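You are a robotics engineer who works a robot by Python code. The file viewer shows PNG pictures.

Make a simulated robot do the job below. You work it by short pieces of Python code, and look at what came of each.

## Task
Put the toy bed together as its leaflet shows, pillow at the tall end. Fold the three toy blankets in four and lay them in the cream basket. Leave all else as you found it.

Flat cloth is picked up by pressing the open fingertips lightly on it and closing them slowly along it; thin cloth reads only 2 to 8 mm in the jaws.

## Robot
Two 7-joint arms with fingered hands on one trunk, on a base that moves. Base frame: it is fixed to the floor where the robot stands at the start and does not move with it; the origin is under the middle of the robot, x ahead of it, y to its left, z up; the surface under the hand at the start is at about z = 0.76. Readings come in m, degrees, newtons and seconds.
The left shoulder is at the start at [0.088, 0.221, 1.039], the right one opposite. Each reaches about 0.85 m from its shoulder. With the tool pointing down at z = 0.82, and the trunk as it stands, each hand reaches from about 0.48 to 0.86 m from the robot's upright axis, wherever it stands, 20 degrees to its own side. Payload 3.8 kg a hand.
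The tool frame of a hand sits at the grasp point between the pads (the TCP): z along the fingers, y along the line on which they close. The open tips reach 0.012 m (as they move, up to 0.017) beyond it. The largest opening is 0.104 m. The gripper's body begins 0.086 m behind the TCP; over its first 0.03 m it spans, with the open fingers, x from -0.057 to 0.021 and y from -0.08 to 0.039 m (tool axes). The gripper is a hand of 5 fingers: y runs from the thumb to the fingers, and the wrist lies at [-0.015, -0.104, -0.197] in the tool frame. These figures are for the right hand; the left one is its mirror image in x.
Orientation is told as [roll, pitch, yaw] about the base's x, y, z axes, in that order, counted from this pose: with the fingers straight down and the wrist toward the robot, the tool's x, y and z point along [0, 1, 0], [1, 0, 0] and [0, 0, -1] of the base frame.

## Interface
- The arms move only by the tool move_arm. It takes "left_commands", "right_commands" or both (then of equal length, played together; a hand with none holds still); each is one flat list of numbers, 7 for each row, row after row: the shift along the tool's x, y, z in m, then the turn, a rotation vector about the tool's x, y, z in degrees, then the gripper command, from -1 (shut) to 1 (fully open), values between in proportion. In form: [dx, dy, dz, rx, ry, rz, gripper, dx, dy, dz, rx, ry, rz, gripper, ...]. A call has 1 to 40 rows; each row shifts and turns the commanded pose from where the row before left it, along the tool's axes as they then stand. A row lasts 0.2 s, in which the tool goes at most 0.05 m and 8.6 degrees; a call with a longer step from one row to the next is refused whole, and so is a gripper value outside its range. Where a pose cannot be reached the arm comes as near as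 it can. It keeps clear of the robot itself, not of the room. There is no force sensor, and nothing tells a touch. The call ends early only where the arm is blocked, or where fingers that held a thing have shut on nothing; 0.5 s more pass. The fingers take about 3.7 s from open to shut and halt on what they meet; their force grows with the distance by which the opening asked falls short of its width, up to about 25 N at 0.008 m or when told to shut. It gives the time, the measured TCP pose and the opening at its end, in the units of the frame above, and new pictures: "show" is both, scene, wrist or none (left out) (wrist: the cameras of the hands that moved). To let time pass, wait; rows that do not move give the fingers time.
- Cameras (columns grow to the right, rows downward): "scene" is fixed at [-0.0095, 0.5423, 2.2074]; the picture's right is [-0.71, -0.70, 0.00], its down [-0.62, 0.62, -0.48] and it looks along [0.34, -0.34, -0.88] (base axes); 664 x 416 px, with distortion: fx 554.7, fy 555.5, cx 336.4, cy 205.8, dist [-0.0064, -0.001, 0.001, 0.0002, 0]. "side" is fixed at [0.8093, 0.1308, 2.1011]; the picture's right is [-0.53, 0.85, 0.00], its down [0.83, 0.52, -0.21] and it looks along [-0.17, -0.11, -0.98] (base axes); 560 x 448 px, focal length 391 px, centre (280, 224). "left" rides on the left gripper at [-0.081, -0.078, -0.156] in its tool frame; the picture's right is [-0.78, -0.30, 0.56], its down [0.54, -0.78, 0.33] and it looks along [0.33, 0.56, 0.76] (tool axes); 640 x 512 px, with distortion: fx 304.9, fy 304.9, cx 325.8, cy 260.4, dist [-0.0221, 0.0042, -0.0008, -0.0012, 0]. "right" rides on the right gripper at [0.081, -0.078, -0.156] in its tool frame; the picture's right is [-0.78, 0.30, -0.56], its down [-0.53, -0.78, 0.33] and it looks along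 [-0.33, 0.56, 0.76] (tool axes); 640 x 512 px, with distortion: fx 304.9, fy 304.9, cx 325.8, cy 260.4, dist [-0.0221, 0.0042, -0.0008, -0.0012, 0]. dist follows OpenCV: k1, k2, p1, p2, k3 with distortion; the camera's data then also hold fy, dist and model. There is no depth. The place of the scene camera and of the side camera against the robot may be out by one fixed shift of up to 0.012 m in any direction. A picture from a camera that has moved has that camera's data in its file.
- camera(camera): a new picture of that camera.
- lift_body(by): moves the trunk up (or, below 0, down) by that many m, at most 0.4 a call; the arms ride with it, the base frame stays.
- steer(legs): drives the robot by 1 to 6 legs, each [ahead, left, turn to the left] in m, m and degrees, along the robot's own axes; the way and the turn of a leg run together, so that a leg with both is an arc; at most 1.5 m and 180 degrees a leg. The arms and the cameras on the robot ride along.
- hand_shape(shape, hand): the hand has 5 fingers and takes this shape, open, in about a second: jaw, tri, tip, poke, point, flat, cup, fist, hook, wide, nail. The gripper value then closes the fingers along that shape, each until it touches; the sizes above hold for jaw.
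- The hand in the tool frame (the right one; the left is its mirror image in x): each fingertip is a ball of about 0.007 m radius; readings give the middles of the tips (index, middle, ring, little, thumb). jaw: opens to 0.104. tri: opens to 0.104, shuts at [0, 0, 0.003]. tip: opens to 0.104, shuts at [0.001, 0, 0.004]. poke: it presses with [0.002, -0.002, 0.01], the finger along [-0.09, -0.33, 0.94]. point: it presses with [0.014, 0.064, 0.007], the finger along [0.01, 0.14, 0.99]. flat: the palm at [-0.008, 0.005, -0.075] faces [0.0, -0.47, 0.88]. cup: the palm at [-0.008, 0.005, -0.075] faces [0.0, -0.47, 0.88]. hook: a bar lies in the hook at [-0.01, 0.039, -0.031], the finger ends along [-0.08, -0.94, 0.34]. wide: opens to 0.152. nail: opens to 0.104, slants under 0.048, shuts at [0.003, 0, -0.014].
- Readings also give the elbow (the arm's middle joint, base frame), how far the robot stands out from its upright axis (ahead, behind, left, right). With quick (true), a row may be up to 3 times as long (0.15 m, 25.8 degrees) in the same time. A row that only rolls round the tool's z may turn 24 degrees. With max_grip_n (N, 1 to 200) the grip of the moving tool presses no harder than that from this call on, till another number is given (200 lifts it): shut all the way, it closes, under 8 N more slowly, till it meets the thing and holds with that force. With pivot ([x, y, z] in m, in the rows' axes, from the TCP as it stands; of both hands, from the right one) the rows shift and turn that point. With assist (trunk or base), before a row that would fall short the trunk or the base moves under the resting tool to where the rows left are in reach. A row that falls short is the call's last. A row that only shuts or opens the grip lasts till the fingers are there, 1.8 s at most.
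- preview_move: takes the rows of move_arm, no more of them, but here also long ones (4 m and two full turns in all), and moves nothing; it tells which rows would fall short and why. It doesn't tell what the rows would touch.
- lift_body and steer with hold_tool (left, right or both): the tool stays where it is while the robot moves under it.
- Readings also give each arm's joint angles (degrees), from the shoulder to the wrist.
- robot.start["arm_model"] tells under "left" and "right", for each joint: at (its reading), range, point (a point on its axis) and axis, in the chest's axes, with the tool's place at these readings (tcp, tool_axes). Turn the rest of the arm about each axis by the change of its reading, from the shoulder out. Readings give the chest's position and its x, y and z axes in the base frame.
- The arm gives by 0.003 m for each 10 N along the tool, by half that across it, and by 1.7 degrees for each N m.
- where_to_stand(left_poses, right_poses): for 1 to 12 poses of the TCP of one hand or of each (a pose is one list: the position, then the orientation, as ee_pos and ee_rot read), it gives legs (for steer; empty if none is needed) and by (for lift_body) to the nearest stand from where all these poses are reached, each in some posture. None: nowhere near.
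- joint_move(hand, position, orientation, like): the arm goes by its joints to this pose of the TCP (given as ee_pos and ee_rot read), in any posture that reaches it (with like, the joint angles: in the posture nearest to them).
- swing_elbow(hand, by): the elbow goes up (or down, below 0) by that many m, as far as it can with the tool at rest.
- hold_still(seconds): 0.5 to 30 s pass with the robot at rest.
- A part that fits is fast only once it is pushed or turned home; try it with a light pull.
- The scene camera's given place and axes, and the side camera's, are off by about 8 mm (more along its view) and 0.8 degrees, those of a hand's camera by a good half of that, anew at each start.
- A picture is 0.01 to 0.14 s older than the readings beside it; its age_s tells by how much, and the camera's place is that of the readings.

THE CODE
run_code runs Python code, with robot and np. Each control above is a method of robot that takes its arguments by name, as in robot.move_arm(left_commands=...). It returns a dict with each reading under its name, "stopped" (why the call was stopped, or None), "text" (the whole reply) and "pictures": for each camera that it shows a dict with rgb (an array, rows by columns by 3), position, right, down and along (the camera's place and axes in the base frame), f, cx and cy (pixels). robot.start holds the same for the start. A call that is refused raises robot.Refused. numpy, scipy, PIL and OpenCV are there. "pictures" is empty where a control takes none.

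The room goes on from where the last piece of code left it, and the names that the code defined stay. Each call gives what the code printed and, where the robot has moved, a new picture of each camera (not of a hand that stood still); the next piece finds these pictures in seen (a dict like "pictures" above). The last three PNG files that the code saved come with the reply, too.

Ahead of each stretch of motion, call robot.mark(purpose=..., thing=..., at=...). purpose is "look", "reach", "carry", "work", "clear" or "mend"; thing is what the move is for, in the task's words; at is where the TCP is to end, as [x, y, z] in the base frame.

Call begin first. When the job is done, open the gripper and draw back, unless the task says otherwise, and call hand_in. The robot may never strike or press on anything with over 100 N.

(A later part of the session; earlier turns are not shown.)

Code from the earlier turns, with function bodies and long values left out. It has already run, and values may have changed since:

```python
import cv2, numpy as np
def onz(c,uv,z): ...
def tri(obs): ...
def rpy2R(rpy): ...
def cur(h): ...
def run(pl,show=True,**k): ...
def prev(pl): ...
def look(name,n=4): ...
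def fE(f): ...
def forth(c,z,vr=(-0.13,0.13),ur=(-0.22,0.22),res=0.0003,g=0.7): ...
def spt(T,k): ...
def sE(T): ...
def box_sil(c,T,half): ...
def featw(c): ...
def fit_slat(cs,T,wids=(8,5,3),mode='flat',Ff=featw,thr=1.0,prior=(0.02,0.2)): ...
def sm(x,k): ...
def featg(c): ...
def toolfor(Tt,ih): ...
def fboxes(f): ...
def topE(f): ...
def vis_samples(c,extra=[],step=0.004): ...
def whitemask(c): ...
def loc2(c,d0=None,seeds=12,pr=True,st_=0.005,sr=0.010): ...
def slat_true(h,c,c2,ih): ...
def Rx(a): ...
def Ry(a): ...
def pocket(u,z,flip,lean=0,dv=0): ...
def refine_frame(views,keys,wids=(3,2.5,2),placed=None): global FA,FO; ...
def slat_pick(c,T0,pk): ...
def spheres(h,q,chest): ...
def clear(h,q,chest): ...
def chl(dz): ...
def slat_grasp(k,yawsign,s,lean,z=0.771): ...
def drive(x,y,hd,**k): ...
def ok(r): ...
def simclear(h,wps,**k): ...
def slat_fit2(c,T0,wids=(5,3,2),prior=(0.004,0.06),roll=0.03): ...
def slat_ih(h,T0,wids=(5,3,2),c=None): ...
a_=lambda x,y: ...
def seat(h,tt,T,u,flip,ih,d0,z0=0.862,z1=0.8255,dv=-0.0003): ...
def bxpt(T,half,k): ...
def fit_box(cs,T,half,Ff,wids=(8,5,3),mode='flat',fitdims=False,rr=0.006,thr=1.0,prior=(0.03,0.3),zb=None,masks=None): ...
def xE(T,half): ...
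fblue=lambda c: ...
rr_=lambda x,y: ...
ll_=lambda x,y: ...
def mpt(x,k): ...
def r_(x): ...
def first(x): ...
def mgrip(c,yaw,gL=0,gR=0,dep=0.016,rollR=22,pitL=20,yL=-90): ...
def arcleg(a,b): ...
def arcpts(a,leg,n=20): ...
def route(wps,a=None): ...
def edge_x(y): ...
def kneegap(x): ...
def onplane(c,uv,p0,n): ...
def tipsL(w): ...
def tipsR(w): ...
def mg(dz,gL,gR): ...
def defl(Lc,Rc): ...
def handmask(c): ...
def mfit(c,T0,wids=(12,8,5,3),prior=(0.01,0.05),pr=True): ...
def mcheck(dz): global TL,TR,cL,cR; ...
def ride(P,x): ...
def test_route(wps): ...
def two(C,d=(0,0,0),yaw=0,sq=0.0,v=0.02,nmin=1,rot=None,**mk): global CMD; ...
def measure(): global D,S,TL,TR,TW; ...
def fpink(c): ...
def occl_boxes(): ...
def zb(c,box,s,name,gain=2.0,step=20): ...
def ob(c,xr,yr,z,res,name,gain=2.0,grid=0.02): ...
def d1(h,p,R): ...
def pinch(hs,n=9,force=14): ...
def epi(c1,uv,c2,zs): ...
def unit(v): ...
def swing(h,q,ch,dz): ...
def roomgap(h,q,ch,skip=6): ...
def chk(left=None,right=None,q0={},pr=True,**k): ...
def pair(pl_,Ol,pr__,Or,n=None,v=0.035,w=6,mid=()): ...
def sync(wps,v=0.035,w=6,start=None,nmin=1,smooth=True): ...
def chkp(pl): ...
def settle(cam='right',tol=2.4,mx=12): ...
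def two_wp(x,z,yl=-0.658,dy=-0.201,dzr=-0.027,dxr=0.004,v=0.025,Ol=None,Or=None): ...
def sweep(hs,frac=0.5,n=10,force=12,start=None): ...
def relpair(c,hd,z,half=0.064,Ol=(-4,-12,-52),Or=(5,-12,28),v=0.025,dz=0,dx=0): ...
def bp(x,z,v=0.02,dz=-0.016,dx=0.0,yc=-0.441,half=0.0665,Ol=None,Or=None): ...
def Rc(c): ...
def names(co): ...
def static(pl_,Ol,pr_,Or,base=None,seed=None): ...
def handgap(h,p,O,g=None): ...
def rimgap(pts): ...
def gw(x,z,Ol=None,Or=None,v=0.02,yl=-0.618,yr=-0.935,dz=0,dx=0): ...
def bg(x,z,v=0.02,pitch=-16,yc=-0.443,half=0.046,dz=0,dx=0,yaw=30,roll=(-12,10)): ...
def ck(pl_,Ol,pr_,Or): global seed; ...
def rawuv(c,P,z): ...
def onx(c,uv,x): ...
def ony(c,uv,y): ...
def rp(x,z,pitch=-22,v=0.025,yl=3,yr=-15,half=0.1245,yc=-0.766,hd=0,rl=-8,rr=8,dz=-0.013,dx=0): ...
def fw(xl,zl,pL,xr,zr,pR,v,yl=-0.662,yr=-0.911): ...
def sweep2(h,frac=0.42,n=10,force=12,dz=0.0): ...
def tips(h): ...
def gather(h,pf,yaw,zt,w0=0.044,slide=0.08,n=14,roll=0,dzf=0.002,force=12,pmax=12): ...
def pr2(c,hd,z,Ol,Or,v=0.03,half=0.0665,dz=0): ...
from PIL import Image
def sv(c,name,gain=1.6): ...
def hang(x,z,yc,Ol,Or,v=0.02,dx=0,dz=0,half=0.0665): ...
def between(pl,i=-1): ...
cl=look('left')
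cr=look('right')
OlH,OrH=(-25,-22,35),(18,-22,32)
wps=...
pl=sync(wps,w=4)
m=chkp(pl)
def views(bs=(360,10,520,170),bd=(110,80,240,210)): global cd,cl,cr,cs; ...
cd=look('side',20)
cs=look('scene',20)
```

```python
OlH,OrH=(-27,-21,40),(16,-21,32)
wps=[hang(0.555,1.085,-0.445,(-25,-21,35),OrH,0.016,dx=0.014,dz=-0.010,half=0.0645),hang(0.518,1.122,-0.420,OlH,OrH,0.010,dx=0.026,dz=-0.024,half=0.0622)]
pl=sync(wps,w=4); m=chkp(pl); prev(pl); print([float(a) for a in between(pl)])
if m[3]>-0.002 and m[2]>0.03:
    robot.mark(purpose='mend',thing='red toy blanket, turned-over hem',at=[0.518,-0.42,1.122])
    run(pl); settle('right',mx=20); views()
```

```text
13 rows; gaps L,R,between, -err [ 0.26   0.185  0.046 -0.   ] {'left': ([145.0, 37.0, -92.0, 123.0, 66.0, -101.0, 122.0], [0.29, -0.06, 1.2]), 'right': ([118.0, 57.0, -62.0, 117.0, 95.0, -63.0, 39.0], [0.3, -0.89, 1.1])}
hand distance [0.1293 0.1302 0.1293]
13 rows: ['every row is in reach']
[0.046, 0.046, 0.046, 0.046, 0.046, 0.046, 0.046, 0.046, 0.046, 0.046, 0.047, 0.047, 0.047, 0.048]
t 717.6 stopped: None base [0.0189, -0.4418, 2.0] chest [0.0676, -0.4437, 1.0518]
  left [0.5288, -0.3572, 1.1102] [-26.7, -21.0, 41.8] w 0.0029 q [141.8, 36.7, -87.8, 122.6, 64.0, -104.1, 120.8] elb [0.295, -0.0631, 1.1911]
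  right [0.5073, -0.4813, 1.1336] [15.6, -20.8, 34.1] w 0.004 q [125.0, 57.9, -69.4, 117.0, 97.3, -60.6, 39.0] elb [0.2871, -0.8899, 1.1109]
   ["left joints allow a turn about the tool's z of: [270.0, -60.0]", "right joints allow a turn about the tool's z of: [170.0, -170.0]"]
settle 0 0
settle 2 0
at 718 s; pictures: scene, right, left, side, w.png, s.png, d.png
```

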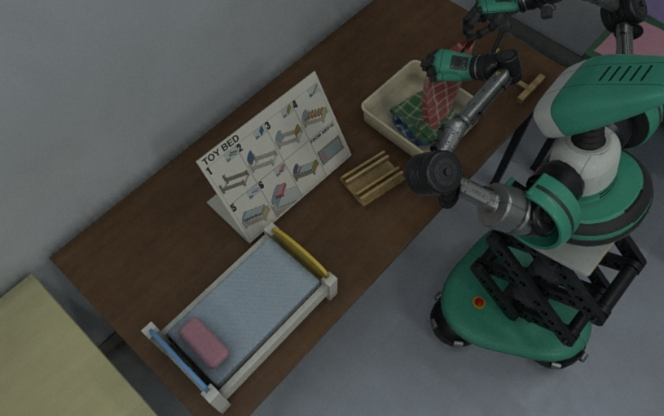

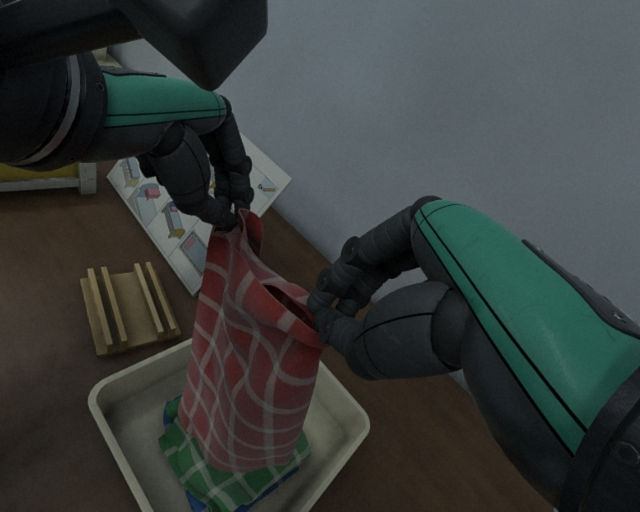

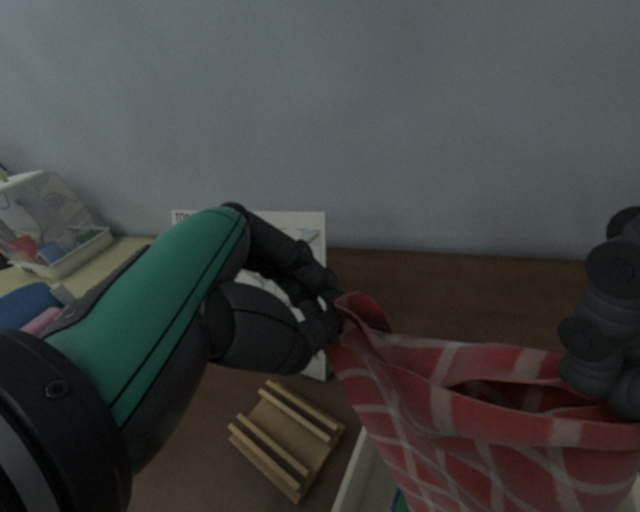

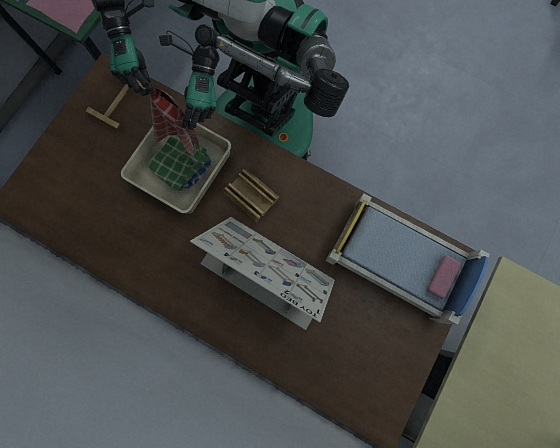

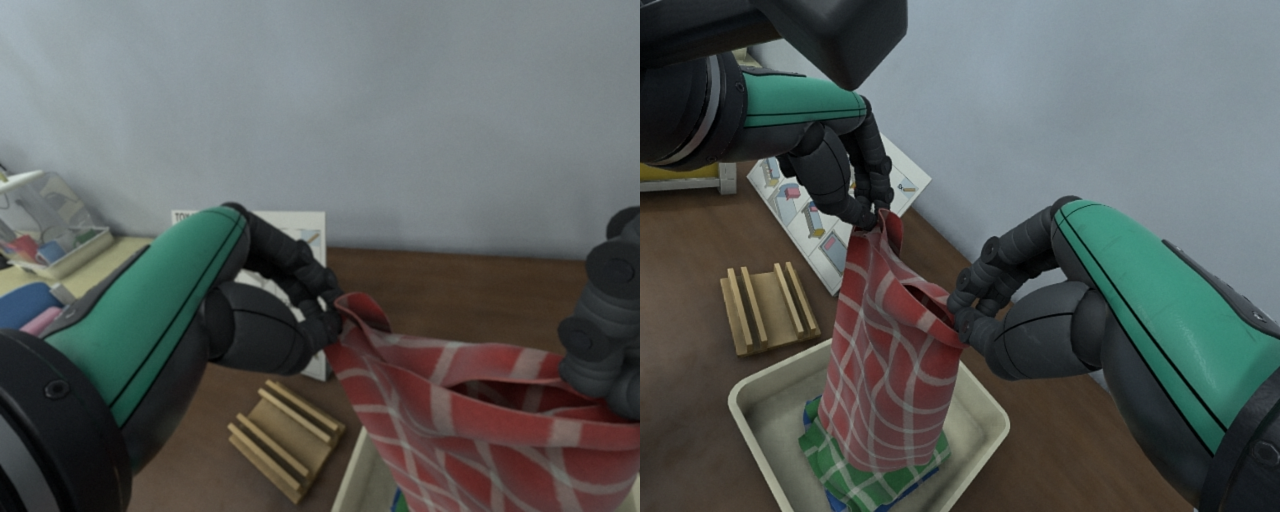

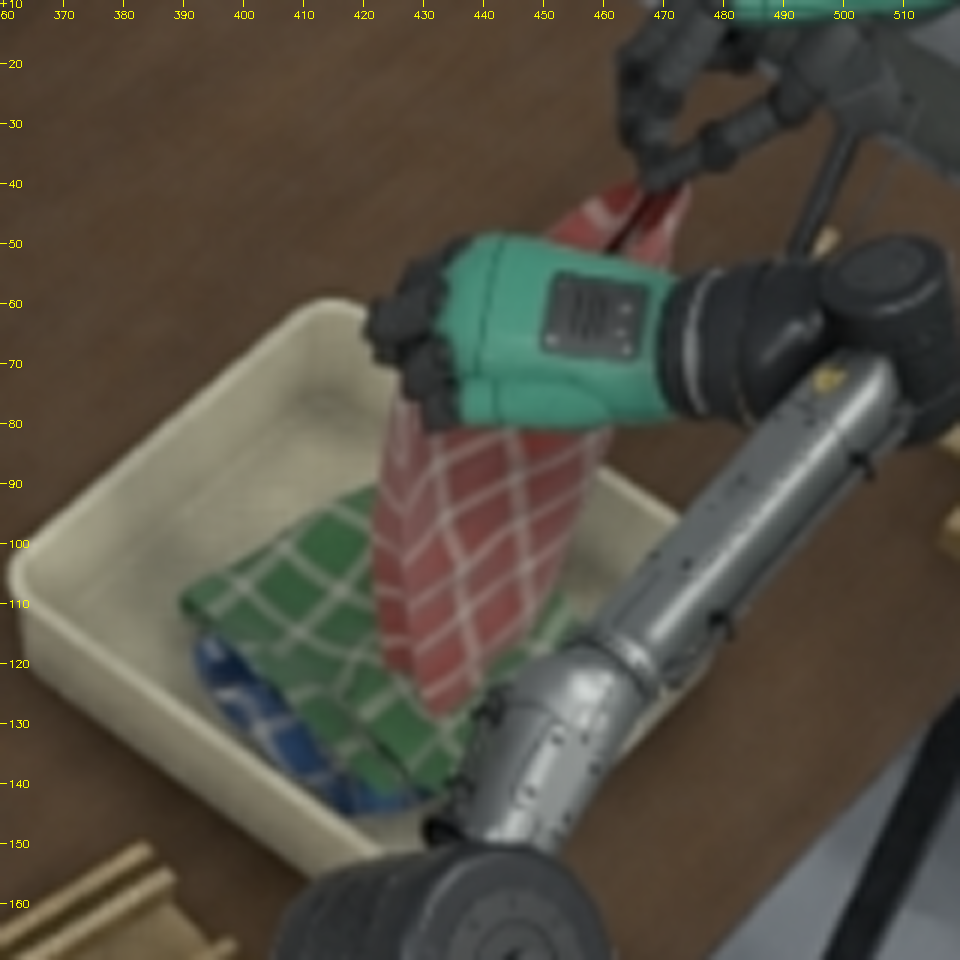

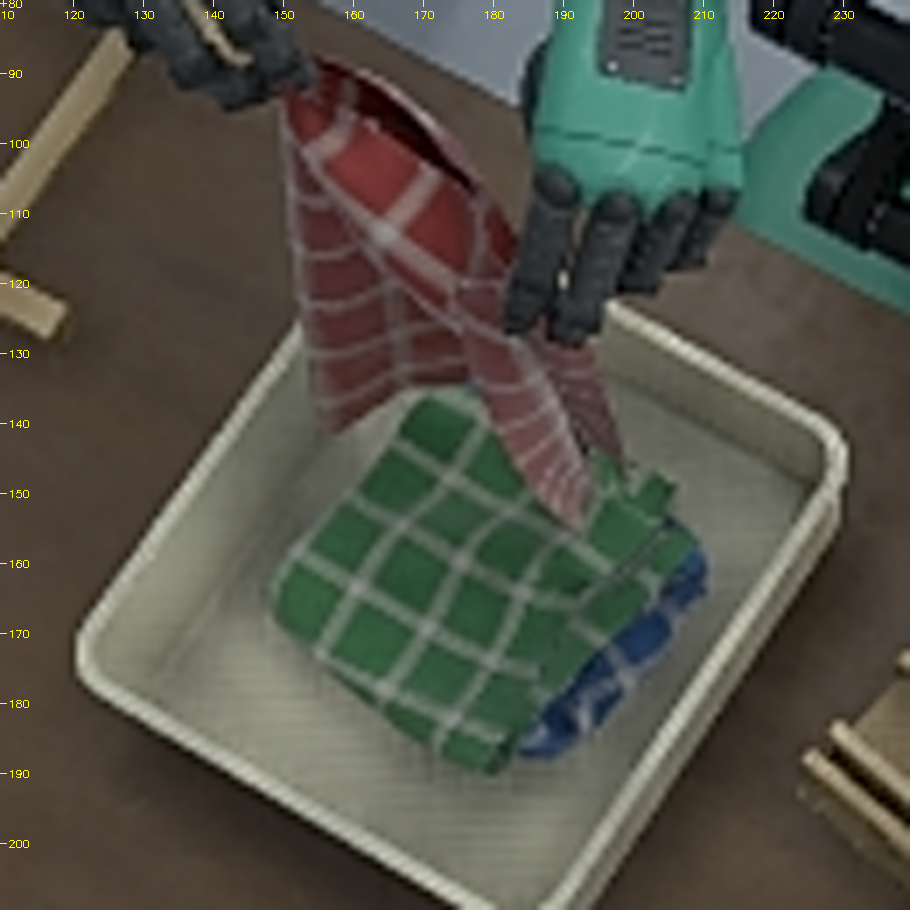

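```python
cd=look('side',20); cs=look('scene',20)
zb(cd,(170,120,215,165),20,'d.png',1.7,step=5); zb(cs,(412,90,452,140),18,'s.png',1.7,step=5); zb(cr,(160,180,340,490),3.4,'r.png',2.0,step=10)
```

```text
at 718 s; pictures: d.png, s.png, r.png
```

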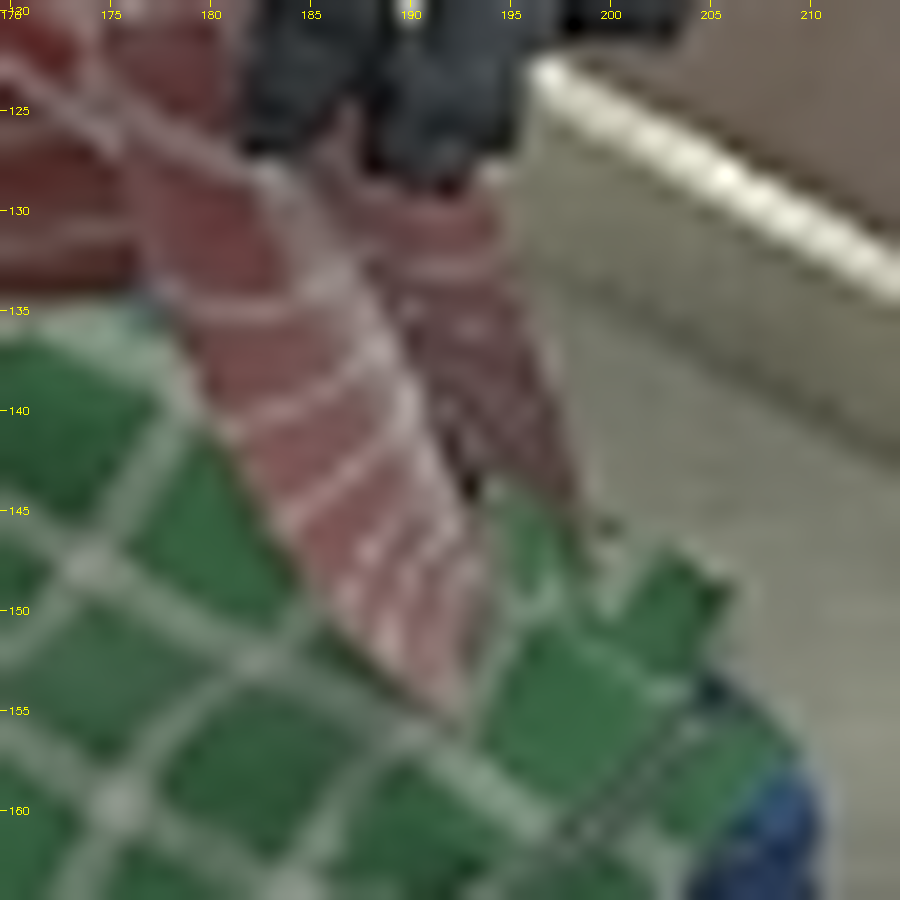

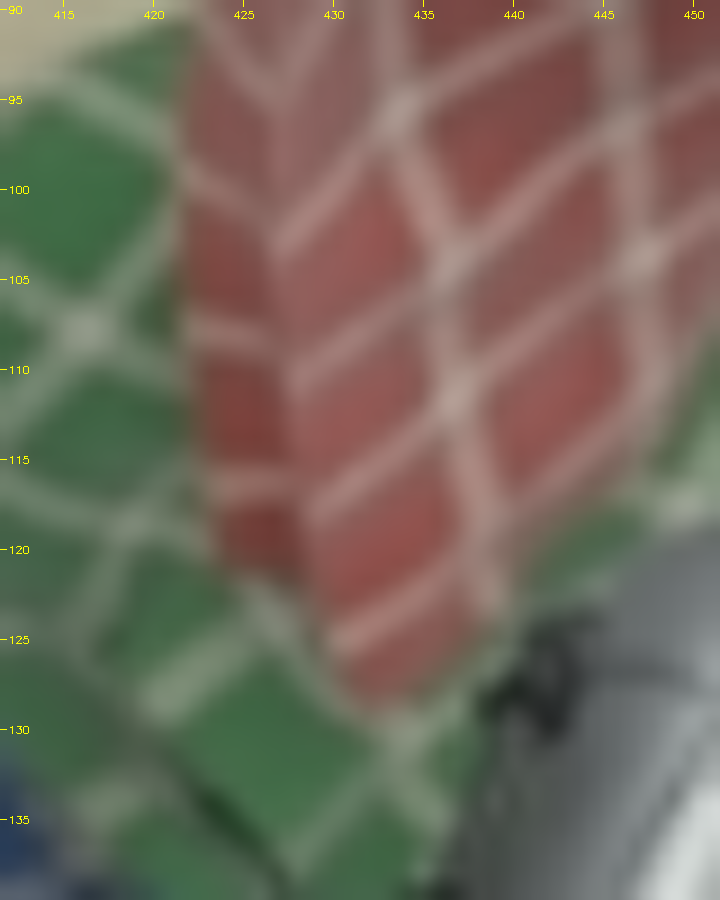

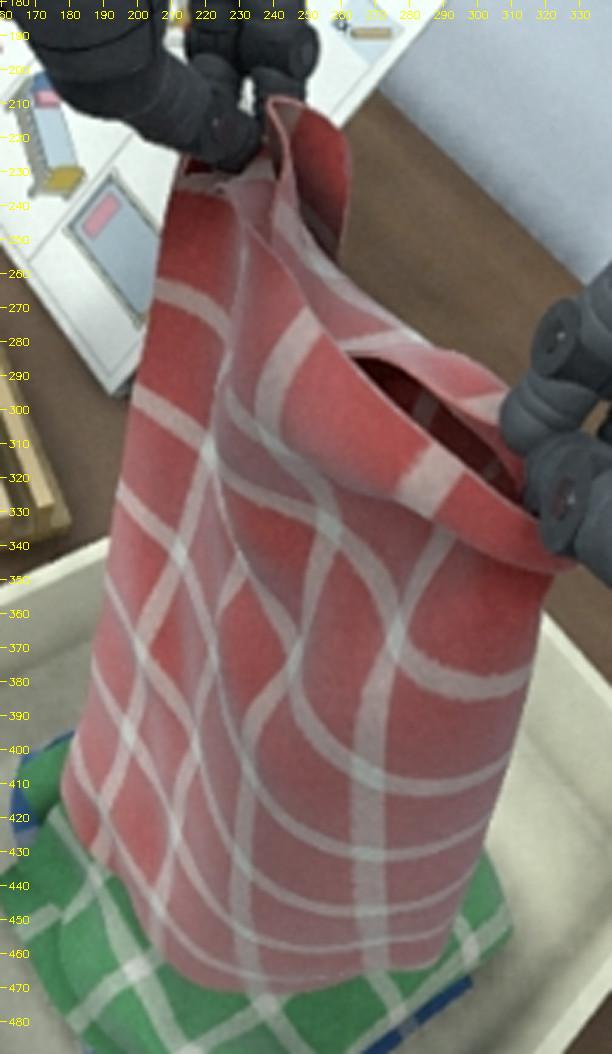

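```python
print(cur('left')[0], cur('right')[0])
print('hem corner',tri([(cs,(423.3,121.3)),(cd,(192.5,156.3))]))
print('near corner',tri([(cs,(432.5,129.7)),(cd,(199.3,148.5))]),tri([(cs,(432.5,129.7)),(cd,(199.3,148.5)),(cr,(179,415))]))
print('right corner',tri([(cr,(289,464)),(cd,(157,142))]))
for z in (0.815,0.825,0.835): print(z,'crease',onz(cd,(193.5,147),z).round(3),'mid',onz(cd,(172,134.3),z).round(3))
# green grid crossings for height
for a,b in [((416.3,108),(175.5,159.5)),((409.5,115),(170.5,169)),((418.7,118.5),(182.5,152.5)),((418.7,118.5),(184,164)),((425.5,124),(190,156))]:
    print(tri([(cs,a),(cd,b)]))
```

```text
[ 0.5288 -0.3572  1.1102] [ 0.5073 -0.4813  1.1336]
hem corner (array([ 0.54132343, -0.39790539,  0.82600177]), [[0.0, -0.0], [0.0, 0.0]])
near corner (array([ 0.50320823, -0.39770998,  0.81928902]), [[-0.1, 0.0], [-0.1, -0.1]]) (array([ 0.50191206, -0.39401656,  0.82441346]), [[-0.3, -0.0], [0.7, -0.4], [2.1, 0.3]])
right corner (array([ 0.56949118, -0.52513216,  0.84618489]), [[-2.2, -0.3], [-0.8, -0.0]])
0.815 crease [ 0.509 -0.42   0.815] mid [ 0.51  -0.511  0.815]
0.825 crease [ 0.511 -0.415  0.825] mid [ 0.512 -0.506  0.825]
0.835 crease [ 0.513 -0.411  0.835] mid [ 0.515 -0.501  0.835]
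(array([ 0.58716023, -0.42902439,  0.83072177]), [[2.6, -1.7], [1.7, 2.4]])
(array([ 0.61536233, -0.45029457,  0.75617034]), [[4.1, -2.6], [2.6, 3.6]])
(array([ 0.55584998, -0.41653501,  0.82602528]), [[5.0, -3.3], [3.2, 4.5]])
(array([ 0.57356804, -0.42166898,  0.78893762]), [[0.1, -0.1], [0.1, 0.2]])
(array([ 0.54014243, -0.41552329,  0.79865862]), [[0.5, -0.3], [0.3, 0.5]])
at 718 s; pictures: none, as the robot has not moved
```

```python
OL=rpy2R([-27,-21,42]); OR=rpy2R([20,-21,34])
W=[((0.511,-0.335,1.084),(-27,-21,42),(0.485,-0.459,1.108),(18,-21,34),0.008),
   ((0.522,-0.346,1.073),(-27,-21,42),(0.484,-0.467,1.096),(20,-21,34),0.007),
   ((0.552,-0.357,1.061),(-27,-21,40),(0.510,-0.478,1.079),(21,-21,34),0.012)]
W2=[((0.590,-0.366,1.038),(-26,-20,36),(0.564,-0.493,1.048),(19,-20,33),0.016),
   ((0.628,-0.372,1.002),(-23,-20,26),(0.616,-0.502,1.005),(15,-20,30),0.018)]
pl=sync(W+W2,w=4); m=chkp(pl); prev(pl); print([float(a) for a in between(pl)])
```

```text
20 rows; gaps L,R,between, -err [ 0.233  0.167  0.043 -0.   ] {'left': ([125.0, 39.0, -95.0, 115.0, 46.0, -80.0, 109.0], [0.33, -0.05, 1.12]), 'right': ([104.0, 56.0, -71.0, 109.0, 82.0, -50.0, 32.0], [0.31, -0.88, 1.05])}
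hand distance [0.1281 0.1306 0.1306]
20 rows: ['every row is in reach']
[0.046, 0.046, 0.047, 0.048, 0.05, 0.05, 0.05, 0.048, 0.045, 0.043, 0.044, 0.047, 0.051, 0.055, 0.059, 0.057, 0.056, 0.053, 0.051, 0.049, 0.048]
at 718 s; pictures: scene, side
```

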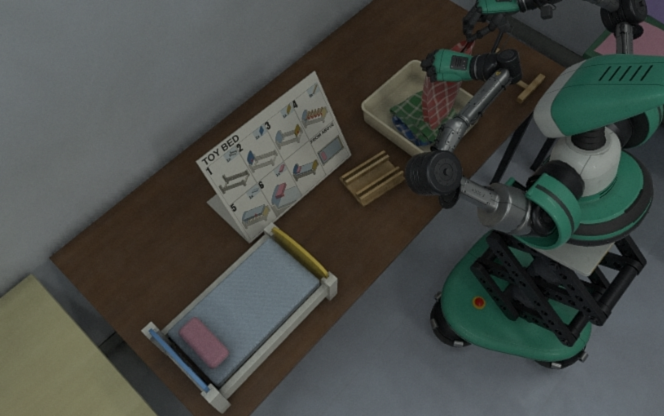

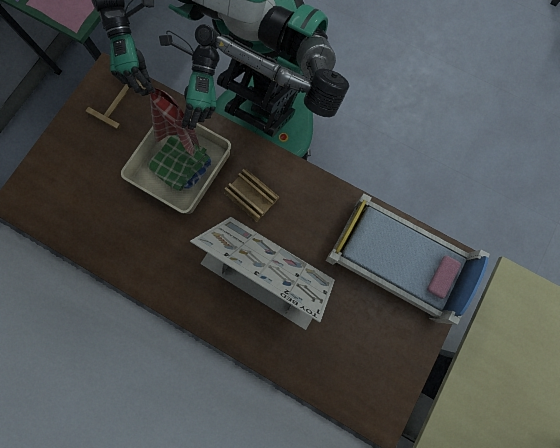

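```python
pl=sync(W,w=4); m=chkp(pl)
if m[3]>-0.002 and m[2]>0.03:
    robot.mark(purpose='mend',thing='red toy blanket, turned-over hem',at=[0.531,-0.418,1.07])
    run(pl); views(bs=(385,60,475,150),bd=(140,105,225,185))
    zb(cs,(390,70,470,150),11,'s.png',1.6,step=5); zb(cd,(140,110,220,180),12,'d.png',1.6,step=5)
```

```text
12 rows; gaps L,R,between, -err [ 0.285  0.193  0.043 -0.   ] {'left': ([140.0, 38.0, -96.0, 125.0, 58.0, -97.0, 124.0], [0.3, -0.06, 1.18]), 'right': ([111.0, 62.0, -65.0, 122.0, 94.0, -54.0, 39.0], [0.28, -0.9, 1.07])}
hand distance [0.1281 0.1294 0.1293]
t 721.1 stopped: None base [0.0189, -0.4418, 2.0] chest [0.0666, -0.4435, 1.0539]
  left [0.5522, -0.357, 1.0609] [-26.9, -21.0, 40.0] w 0.0029 q [135.9, 38.2, -92.4, 124.9, 56.1, -99.1, 122.9] elb [0.3049, -0.056, 1.168]
  right [0.5094, -0.4781, 1.0796] [21.0, -20.9, 33.9] w 0.004 q [116.1, 62.8, -70.8, 122.4, 95.5, -51.5, 38.6] elb [0.2758, -0.9041, 1.0822]
   ["left joints allow a turn about the tool's z of: [270.0, -60.0]", "right joints allow a turn about the tool's z of: [170.0, -190.0]"]
settle 6 5
at 722 s; pictures: scene, right, left, side, w.png, s.png, d.png
```

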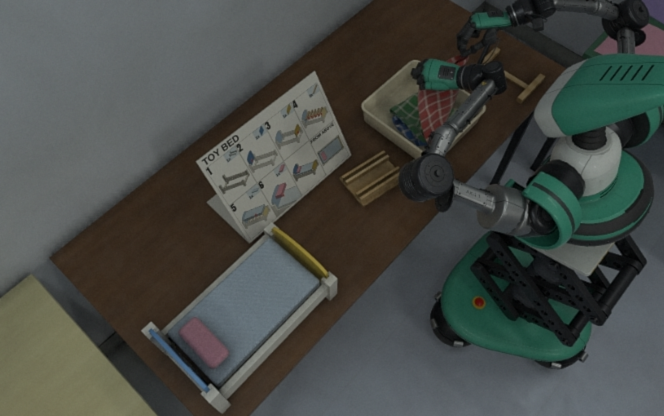

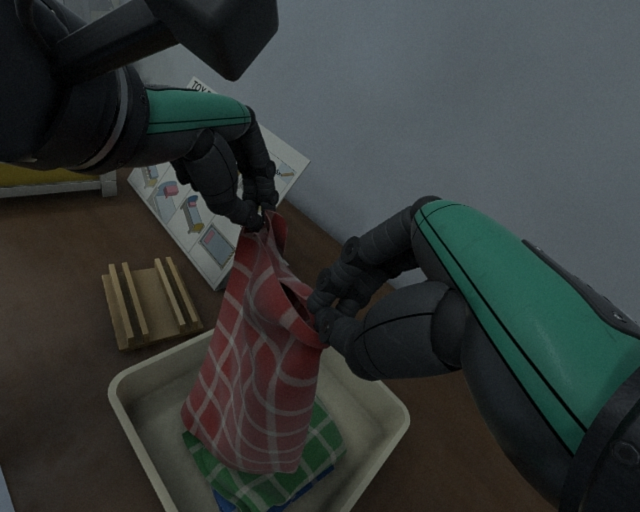

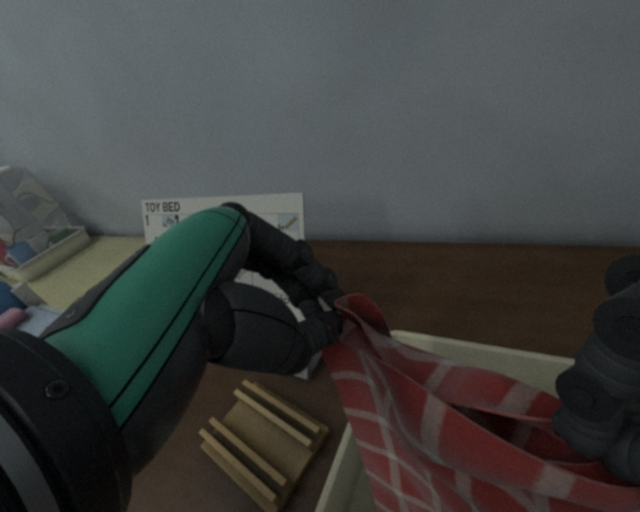

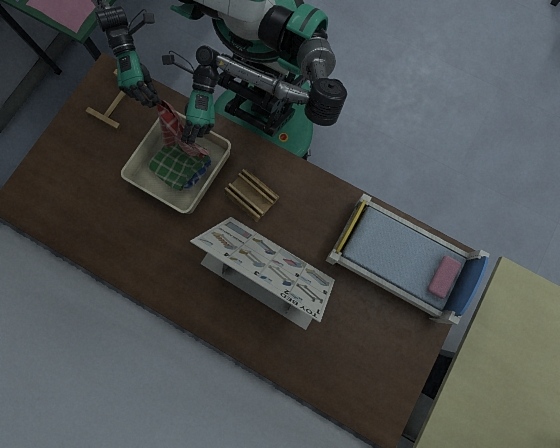

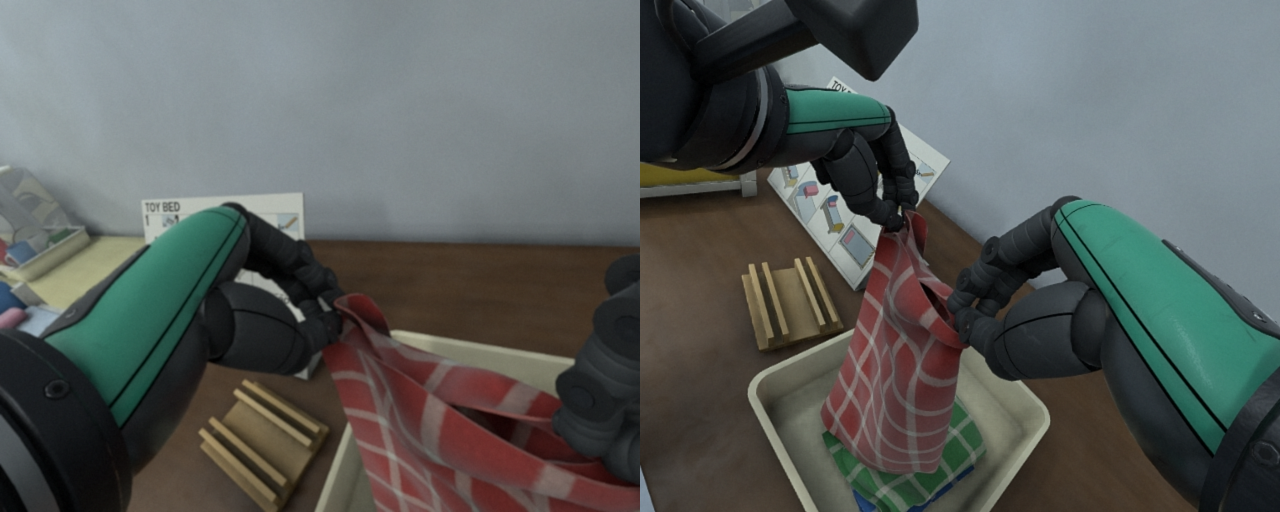

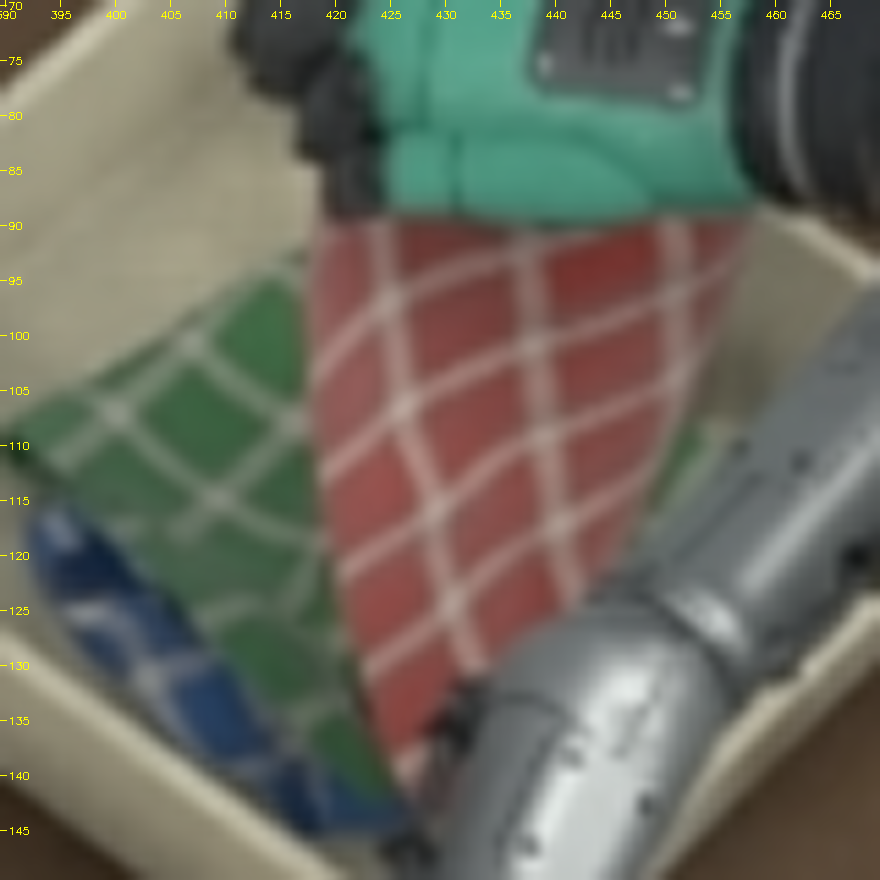

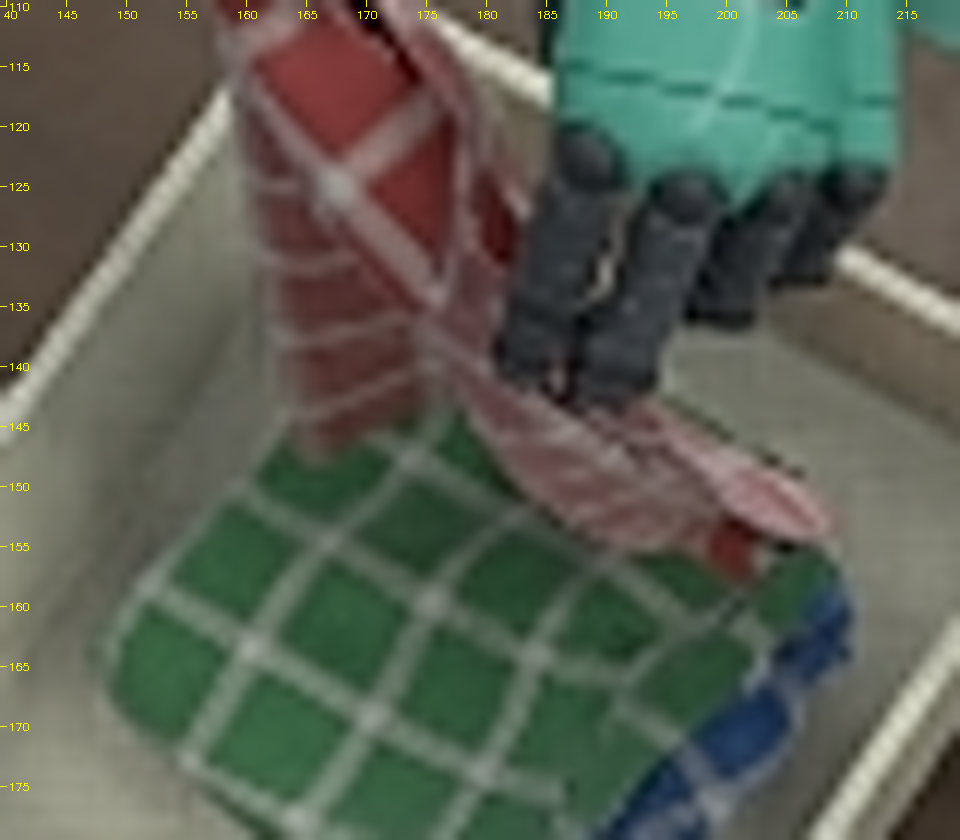

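```python
for z in (0.795,0.805): print(z,'hem',onz(cd,(202,158.5),z).round(3),'inner',onz(cd,(209,154),z).round(3))
print('right',tri([(cr,(296,472)),(cd,(165,148))]))
for Or in [(21,-5,34),(21,5,34),(25,-5,20),(25,5,15),(30,-5,10),(30,8,5),(21,10,25)]:
    pl=sync([((0.552,-0.357,1.061),(-27,-21,40),(0.512,-0.478,1.088),Or,0.01)],w=5); print(Or,end=' '); chkp(pl)
```

```text
0.795 hem [ 0.523 -0.378  0.795] inner [ 0.496 -0.366  0.795]
0.805 hem [ 0.526 -0.374  0.805] inner [ 0.499 -0.363  0.805]
right (array([ 0.56051198, -0.51359128,  0.79102697]), [[0.1, 0.0], [0.0, 0.0]])
(21, -5, 34) 5 rows; gaps L,R,between, -err [ 0.285  0.204  0.043 -0.   ] {'left': ([138.0, 38.0, -94.0, 125.0, 57.0, -98.0, 124.0], [0.3, -0.06, 1.17]), 'right': ([119.0, 51.0, -69.0, 109.0, 104.0, -71.0, 37.0], [0.32, -0.87, 1.1])}
hand distance [0.1298 0.1303 0.1303]
(21, 5, 34) 7 rows; gaps L,R,between, -err [ 0.285  0.204  0.038 -0.   ] {'left': ([138.0, 38.0, -94.0, 125.0, 57.0, -98.0, 124.0], [0.3, -0.06, 1.17]), 'right': ([121.0, 45.0, -70.0, 100.0, 107.0, -80.0, 37.0], [0.33, -0.84, 1.11])}
hand distance [0.1298 0.1303 0.1303]
(25, -5, 20) 6 rows; gaps L,R,between, -err [ 0.285  0.204  0.037 -0.   ] {'left': ([138.0, 38.0, -94.0, 125.0, 57.0, -98.0, 124.0], [0.3, -0.06, 1.17]), 'right': ([121.0, 54.0, -70.0, 115.0, 96.0, -70.0, 56.0], [0.31, -0.88, 1.1])}
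hand distance [0.1298 0.1303 0.1303]
(25, 5, 15) 8 rows; gaps L,R,between, -err [ 0.285  0.204  0.033 -0.   ] {'left': ([138.0, 38.0, -94.0, 125.0, 57.0, -98.0, 124.0], [0.3, -0.06, 1.17]), 'right': ([123.0, 49.0, -71.0, 108.0, 99.0, -79.0, 62.0], [0.32, -0.86, 1.12])}
hand distance [0.1298 0.1303 0.1303]
(30, -5, 10) 7 rows; gaps L,R,between, -err [ 0.285  0.204  0.036 -0.   ] {'left': ([138.0, 38.0, -94.0, 125.0, 57.0, -98.0, 124.0], [0.3, -0.06, 1.17]), 'right': ([121.0, 56.0, -70.0, 119.0, 90.0, -69.0, 71.0], [0.3, -0.88, 1.1])}
hand distance [0.1298 0.1303 0.1303]
(30, 8, 5) 10 rows; gaps L,R,between, -err [ 0.285  0.204  0.035 -0.   ] {'left': ([138.0, 38.0, -94.0, 125.0, 57.0, -98.0, 124.0], [0.3, -0.06, 1.17]), 'right': ([123.0, 50.0, -71.0, 111.0, 97.0, -79.0, 75.0], [0.32, -0.86, 1.12])}
hand distance [0.1298 0.1303 0.1303]
(21, 10, 25) 8 rows; gaps L,R,between, -err [ 0.285  0.204  0.033 -0.   ] {'left': ([138.0, 38.0, -94.0, 125.0, 57.0, -98.0, 124.0], [0.3, -0.06, 1.17]), 'right': ([124.0, 43.0, -72.0, 99.0, 106.0, -84.0, 48.0], [0.34, -0.84, 1.13])}
hand distance [0.1298 0.1303 0.1303]
at 722 s; pictures: none, as the robot has not moved
```

```python
pl=sync([((0.553,-0.356,1.059),(-27,-21,40),(0.508,-0.474,1.091),(24,0,20),0.006)],w=4.5); m=chkp(pl); prev(pl)
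if m[3]>-0.002 and m[2]>0.028:
    robot.mark(purpose='mend',thing='red toy blanket, lower right corner',at=[0.508,-0.474,1.091])
    run(pl); views(bs=(385,60,475,150),bd=(140,105,225,185))
    zb(cr,(120,200,400,512),3.3,'s.png',1.9,step=20); zb(cd,(140,100,220,170),12,'d.png',1.6,step=5)
```

```text
7 rows; gaps L,R,between, -err [ 0.283  0.204  0.037 -0.   ] {'left': ([138.0, 38.0, -95.0, 125.0, 57.0, -98.0, 124.0], [0.3, -0.06, 1.17]), 'right': ([122.0, 50.0, -70.0, 111.0, 98.0, -75.0, 57.0], [0.32, -0.86, 1.11])}
hand distance [0.1298 0.1303 0.1303]
7 rows: ['every row is in reach']
t 723.9 stopped: None base [0.0189, -0.4418, 2.0] chest [0.0665, -0.4436, 1.0542]
  left [0.5526, -0.3561, 1.059] [-26.9, -20.9, 40.0] w 0.0029 q [136.5, 38.4, -93.4, 125.1, 56.2, -98.4, 123.4] elb [0.3039, -0.056, 1.1701]
  right [0.5077, -0.4741, 1.0909] [24.2, 0.0, 20.0] w 0.004 q [125.7, 51.0, -74.4, 110.9, 100.3, -72.7, 56.3] elb [0.3111, -0.865, 1.1219]
   ["left joints allow a turn about the tool's z of: [270.0, -60.0]", "right joints allow a turn about the tool's z of: [130.0, -140.0]"]
settle 2 0
at 724 s; pictures: scene, right, side, w.png, s.png, d.png
```

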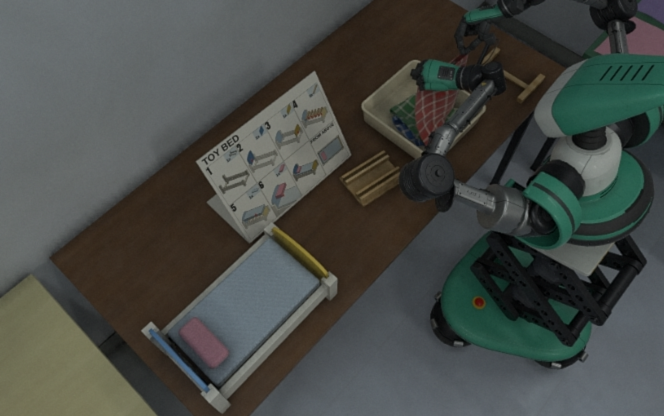

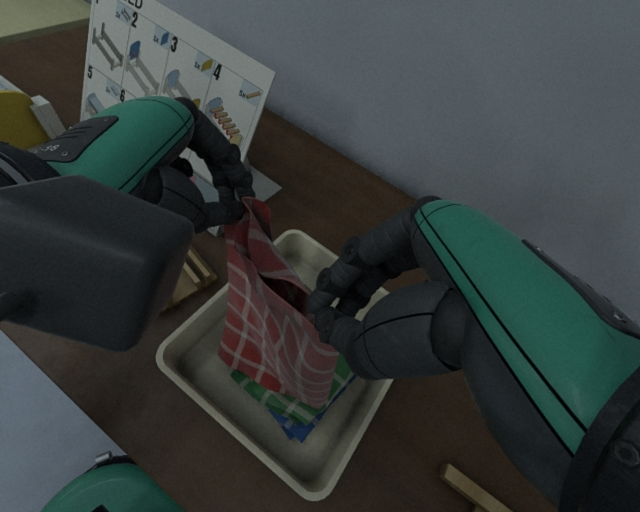

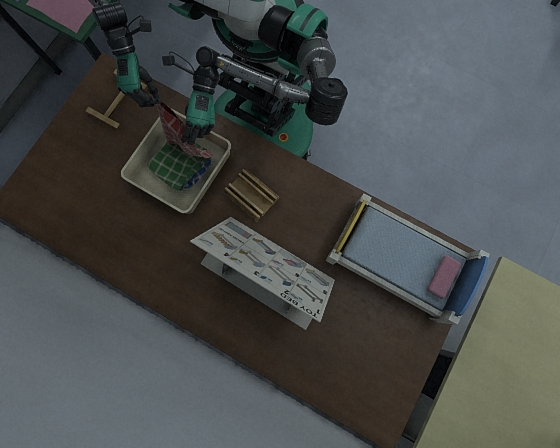

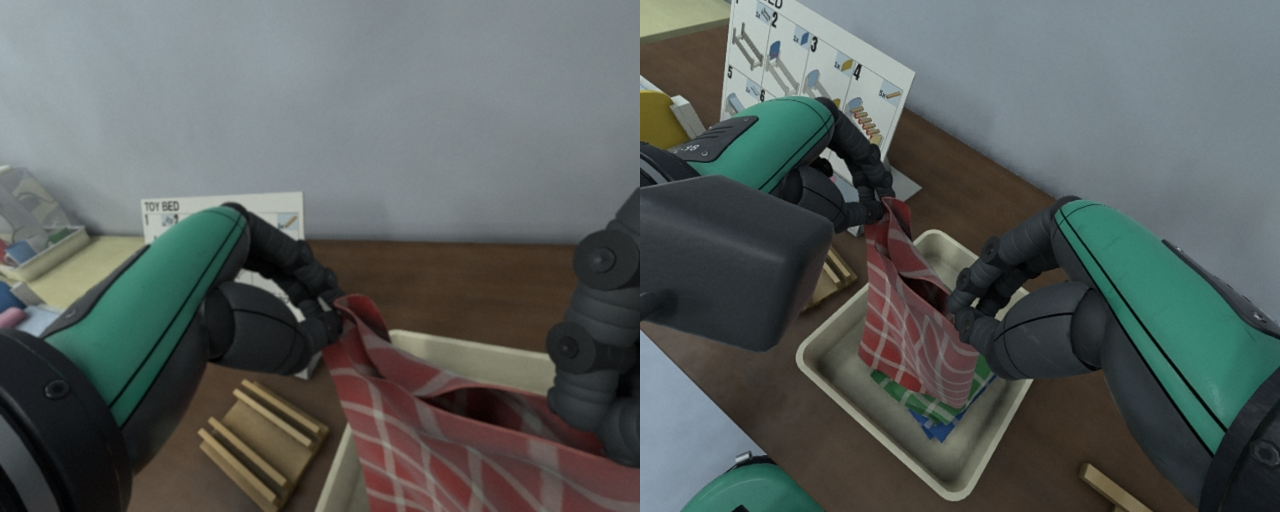

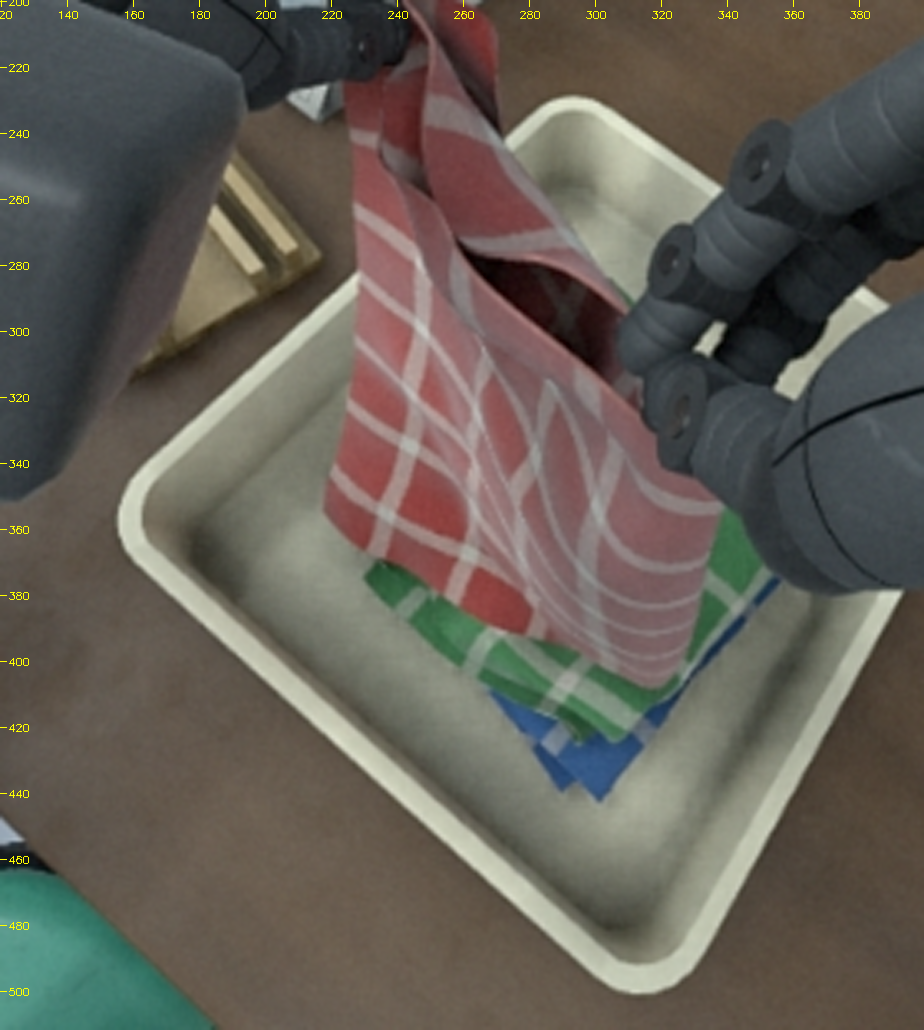

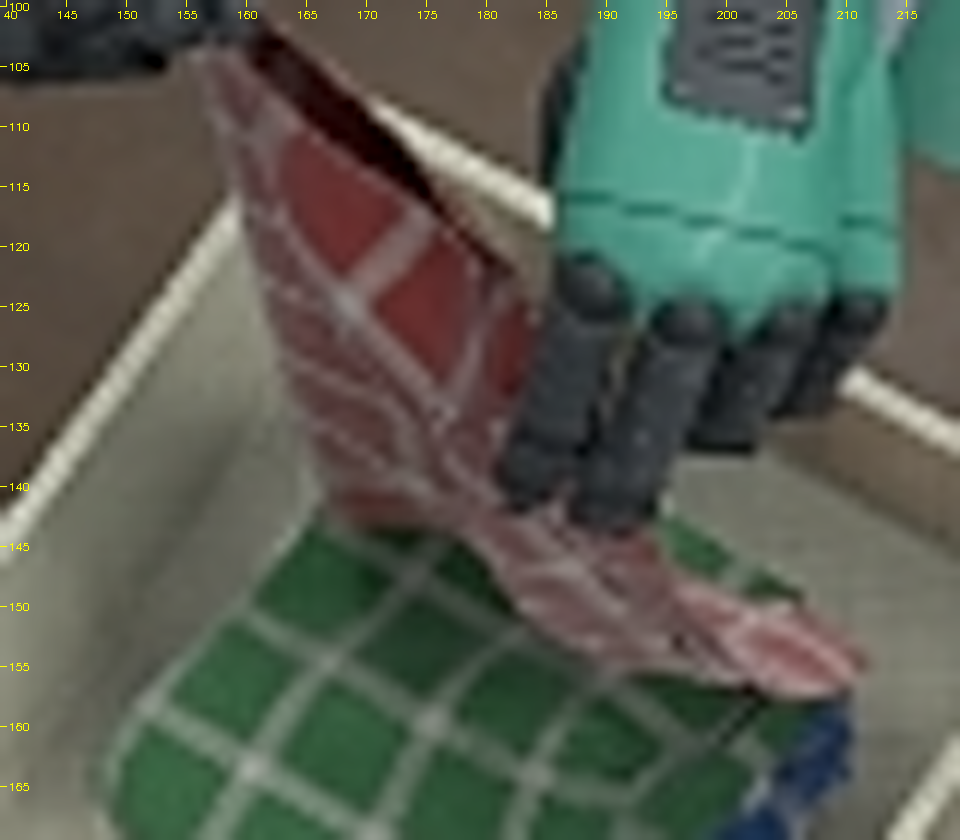

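```python
print('right',tri([(cr,(320,409)),(cd,(167,143))]),'inner',tri([(cr,(217,356)),(cd,(212,155))]))
WA=[((0.574,-0.361,1.046),(-27,-21,40),(0.546,-0.484,1.074),(25,-2,22),0.010),
    ((0.604,-0.366,1.020),(-27,-20,40),(0.592,-0.495,1.040),(24,-6,27),0.015),
    ((0.645,-0.370,0.975),(-27,-19,39),(0.643,-0.500,0.984),(23,-11,31),0.018),
    ((0.686,-0.373,0.922),(-27,-18,38),(0.690,-0.503,0.924),(22,-15,33),0.018)]
pl=sync(WA,w=4); m=chkp(pl); prev(pl); print([float(a) for a in between(pl)])
WB=[((0.640,-0.375,0.932),(-27,-17,36),(0.648,-0.505,0.932),(22,-15,33),0.018),
    ((0.570,-0.378,0.888),(-26,-15,32),(0.582,-0.508,0.888),(21,-14,32),0.018),
    ((0.520,-0.381,0.846),(-25,-13,28),(0.535,-0.511,0.846),(20,-13,30),0.015),
    ((0.520,-0.381,0.826),(-25,-13,28),(0.535,-0.511,0.826),(20,-13,30),0.008)]
pl=sync(WA+WB,w=4); m=chkp(pl); prev(pl); print([float(a) for a in between(pl)]); print({h:min(rimgap(handgap(h,p,O)) for p,O,g in pl[h]) for h in pl})
```

```text
right (array([ 0.53272445, -0.52811573,  0.76523576]), [[3.0, -0.6], [1.3, -0.2]]) inner (array([ 0.4878821 , -0.35877024,  0.78183992]), [[1.9, -0.7], [0.7, -0.4]])
18 rows; gaps L,R,between, -err [ 0.151  0.129  0.037 -0.   ] {'left': ([111.0, 30.0, -96.0, 102.0, 34.0, -82.0, 119.0], [0.36, -0.09, 1.07]), 'right': ([94.0, 44.0, -69.0, 83.0, 97.0, -48.0, 6.0], [0.35, -0.84, 1.01])}
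hand distance [0.1292 0.1311 0.1301]
18 rows: ['every row is in reach']
[0.037, 0.037, 0.037, 0.037, 0.038, 0.038, 0.038, 0.039, 0.04, 0.04, 0.041, 0.042, 0.043, 0.045, 0.046, 0.047, 0.049, 0.051, 0.052]
32 rows; gaps L,R,between, -err [ 0.069  0.076  0.037 -0.   ] {'left': ([93.0, 43.0, -94.0, 134.0, 20.0, -91.0, 124.0], [0.32, -0.03, 0.99]), 'right': ([80.0, 67.0, -74.0, 124.0, 67.0, -36.0, 38.0], [0.25, -0.91, 0.99])}
hand distance [0.1292 0.1311 0.1309]
32 rows: ['every row is in reach']
[0.037, 0.037, 0.037, 0.037, 0.038, 0.038, 0.038, 0.039, 0.04, 0.04, 0.041, 0.042, 0.043, 0.045, 0.046, 0.048, 0.049, 0.051, 0.053, 0.055, 0.057, 0.057, 0.057, 0.058, 0.058, 0.058, 0.058, 0.058, 0.057, 0.057, 0.057, 0.057, 0.057]
{'left': np.float64(0.027906437291084038), 'right': np.float64(0.027944450493776772)}
at 724 s; pictures: scene, side
```

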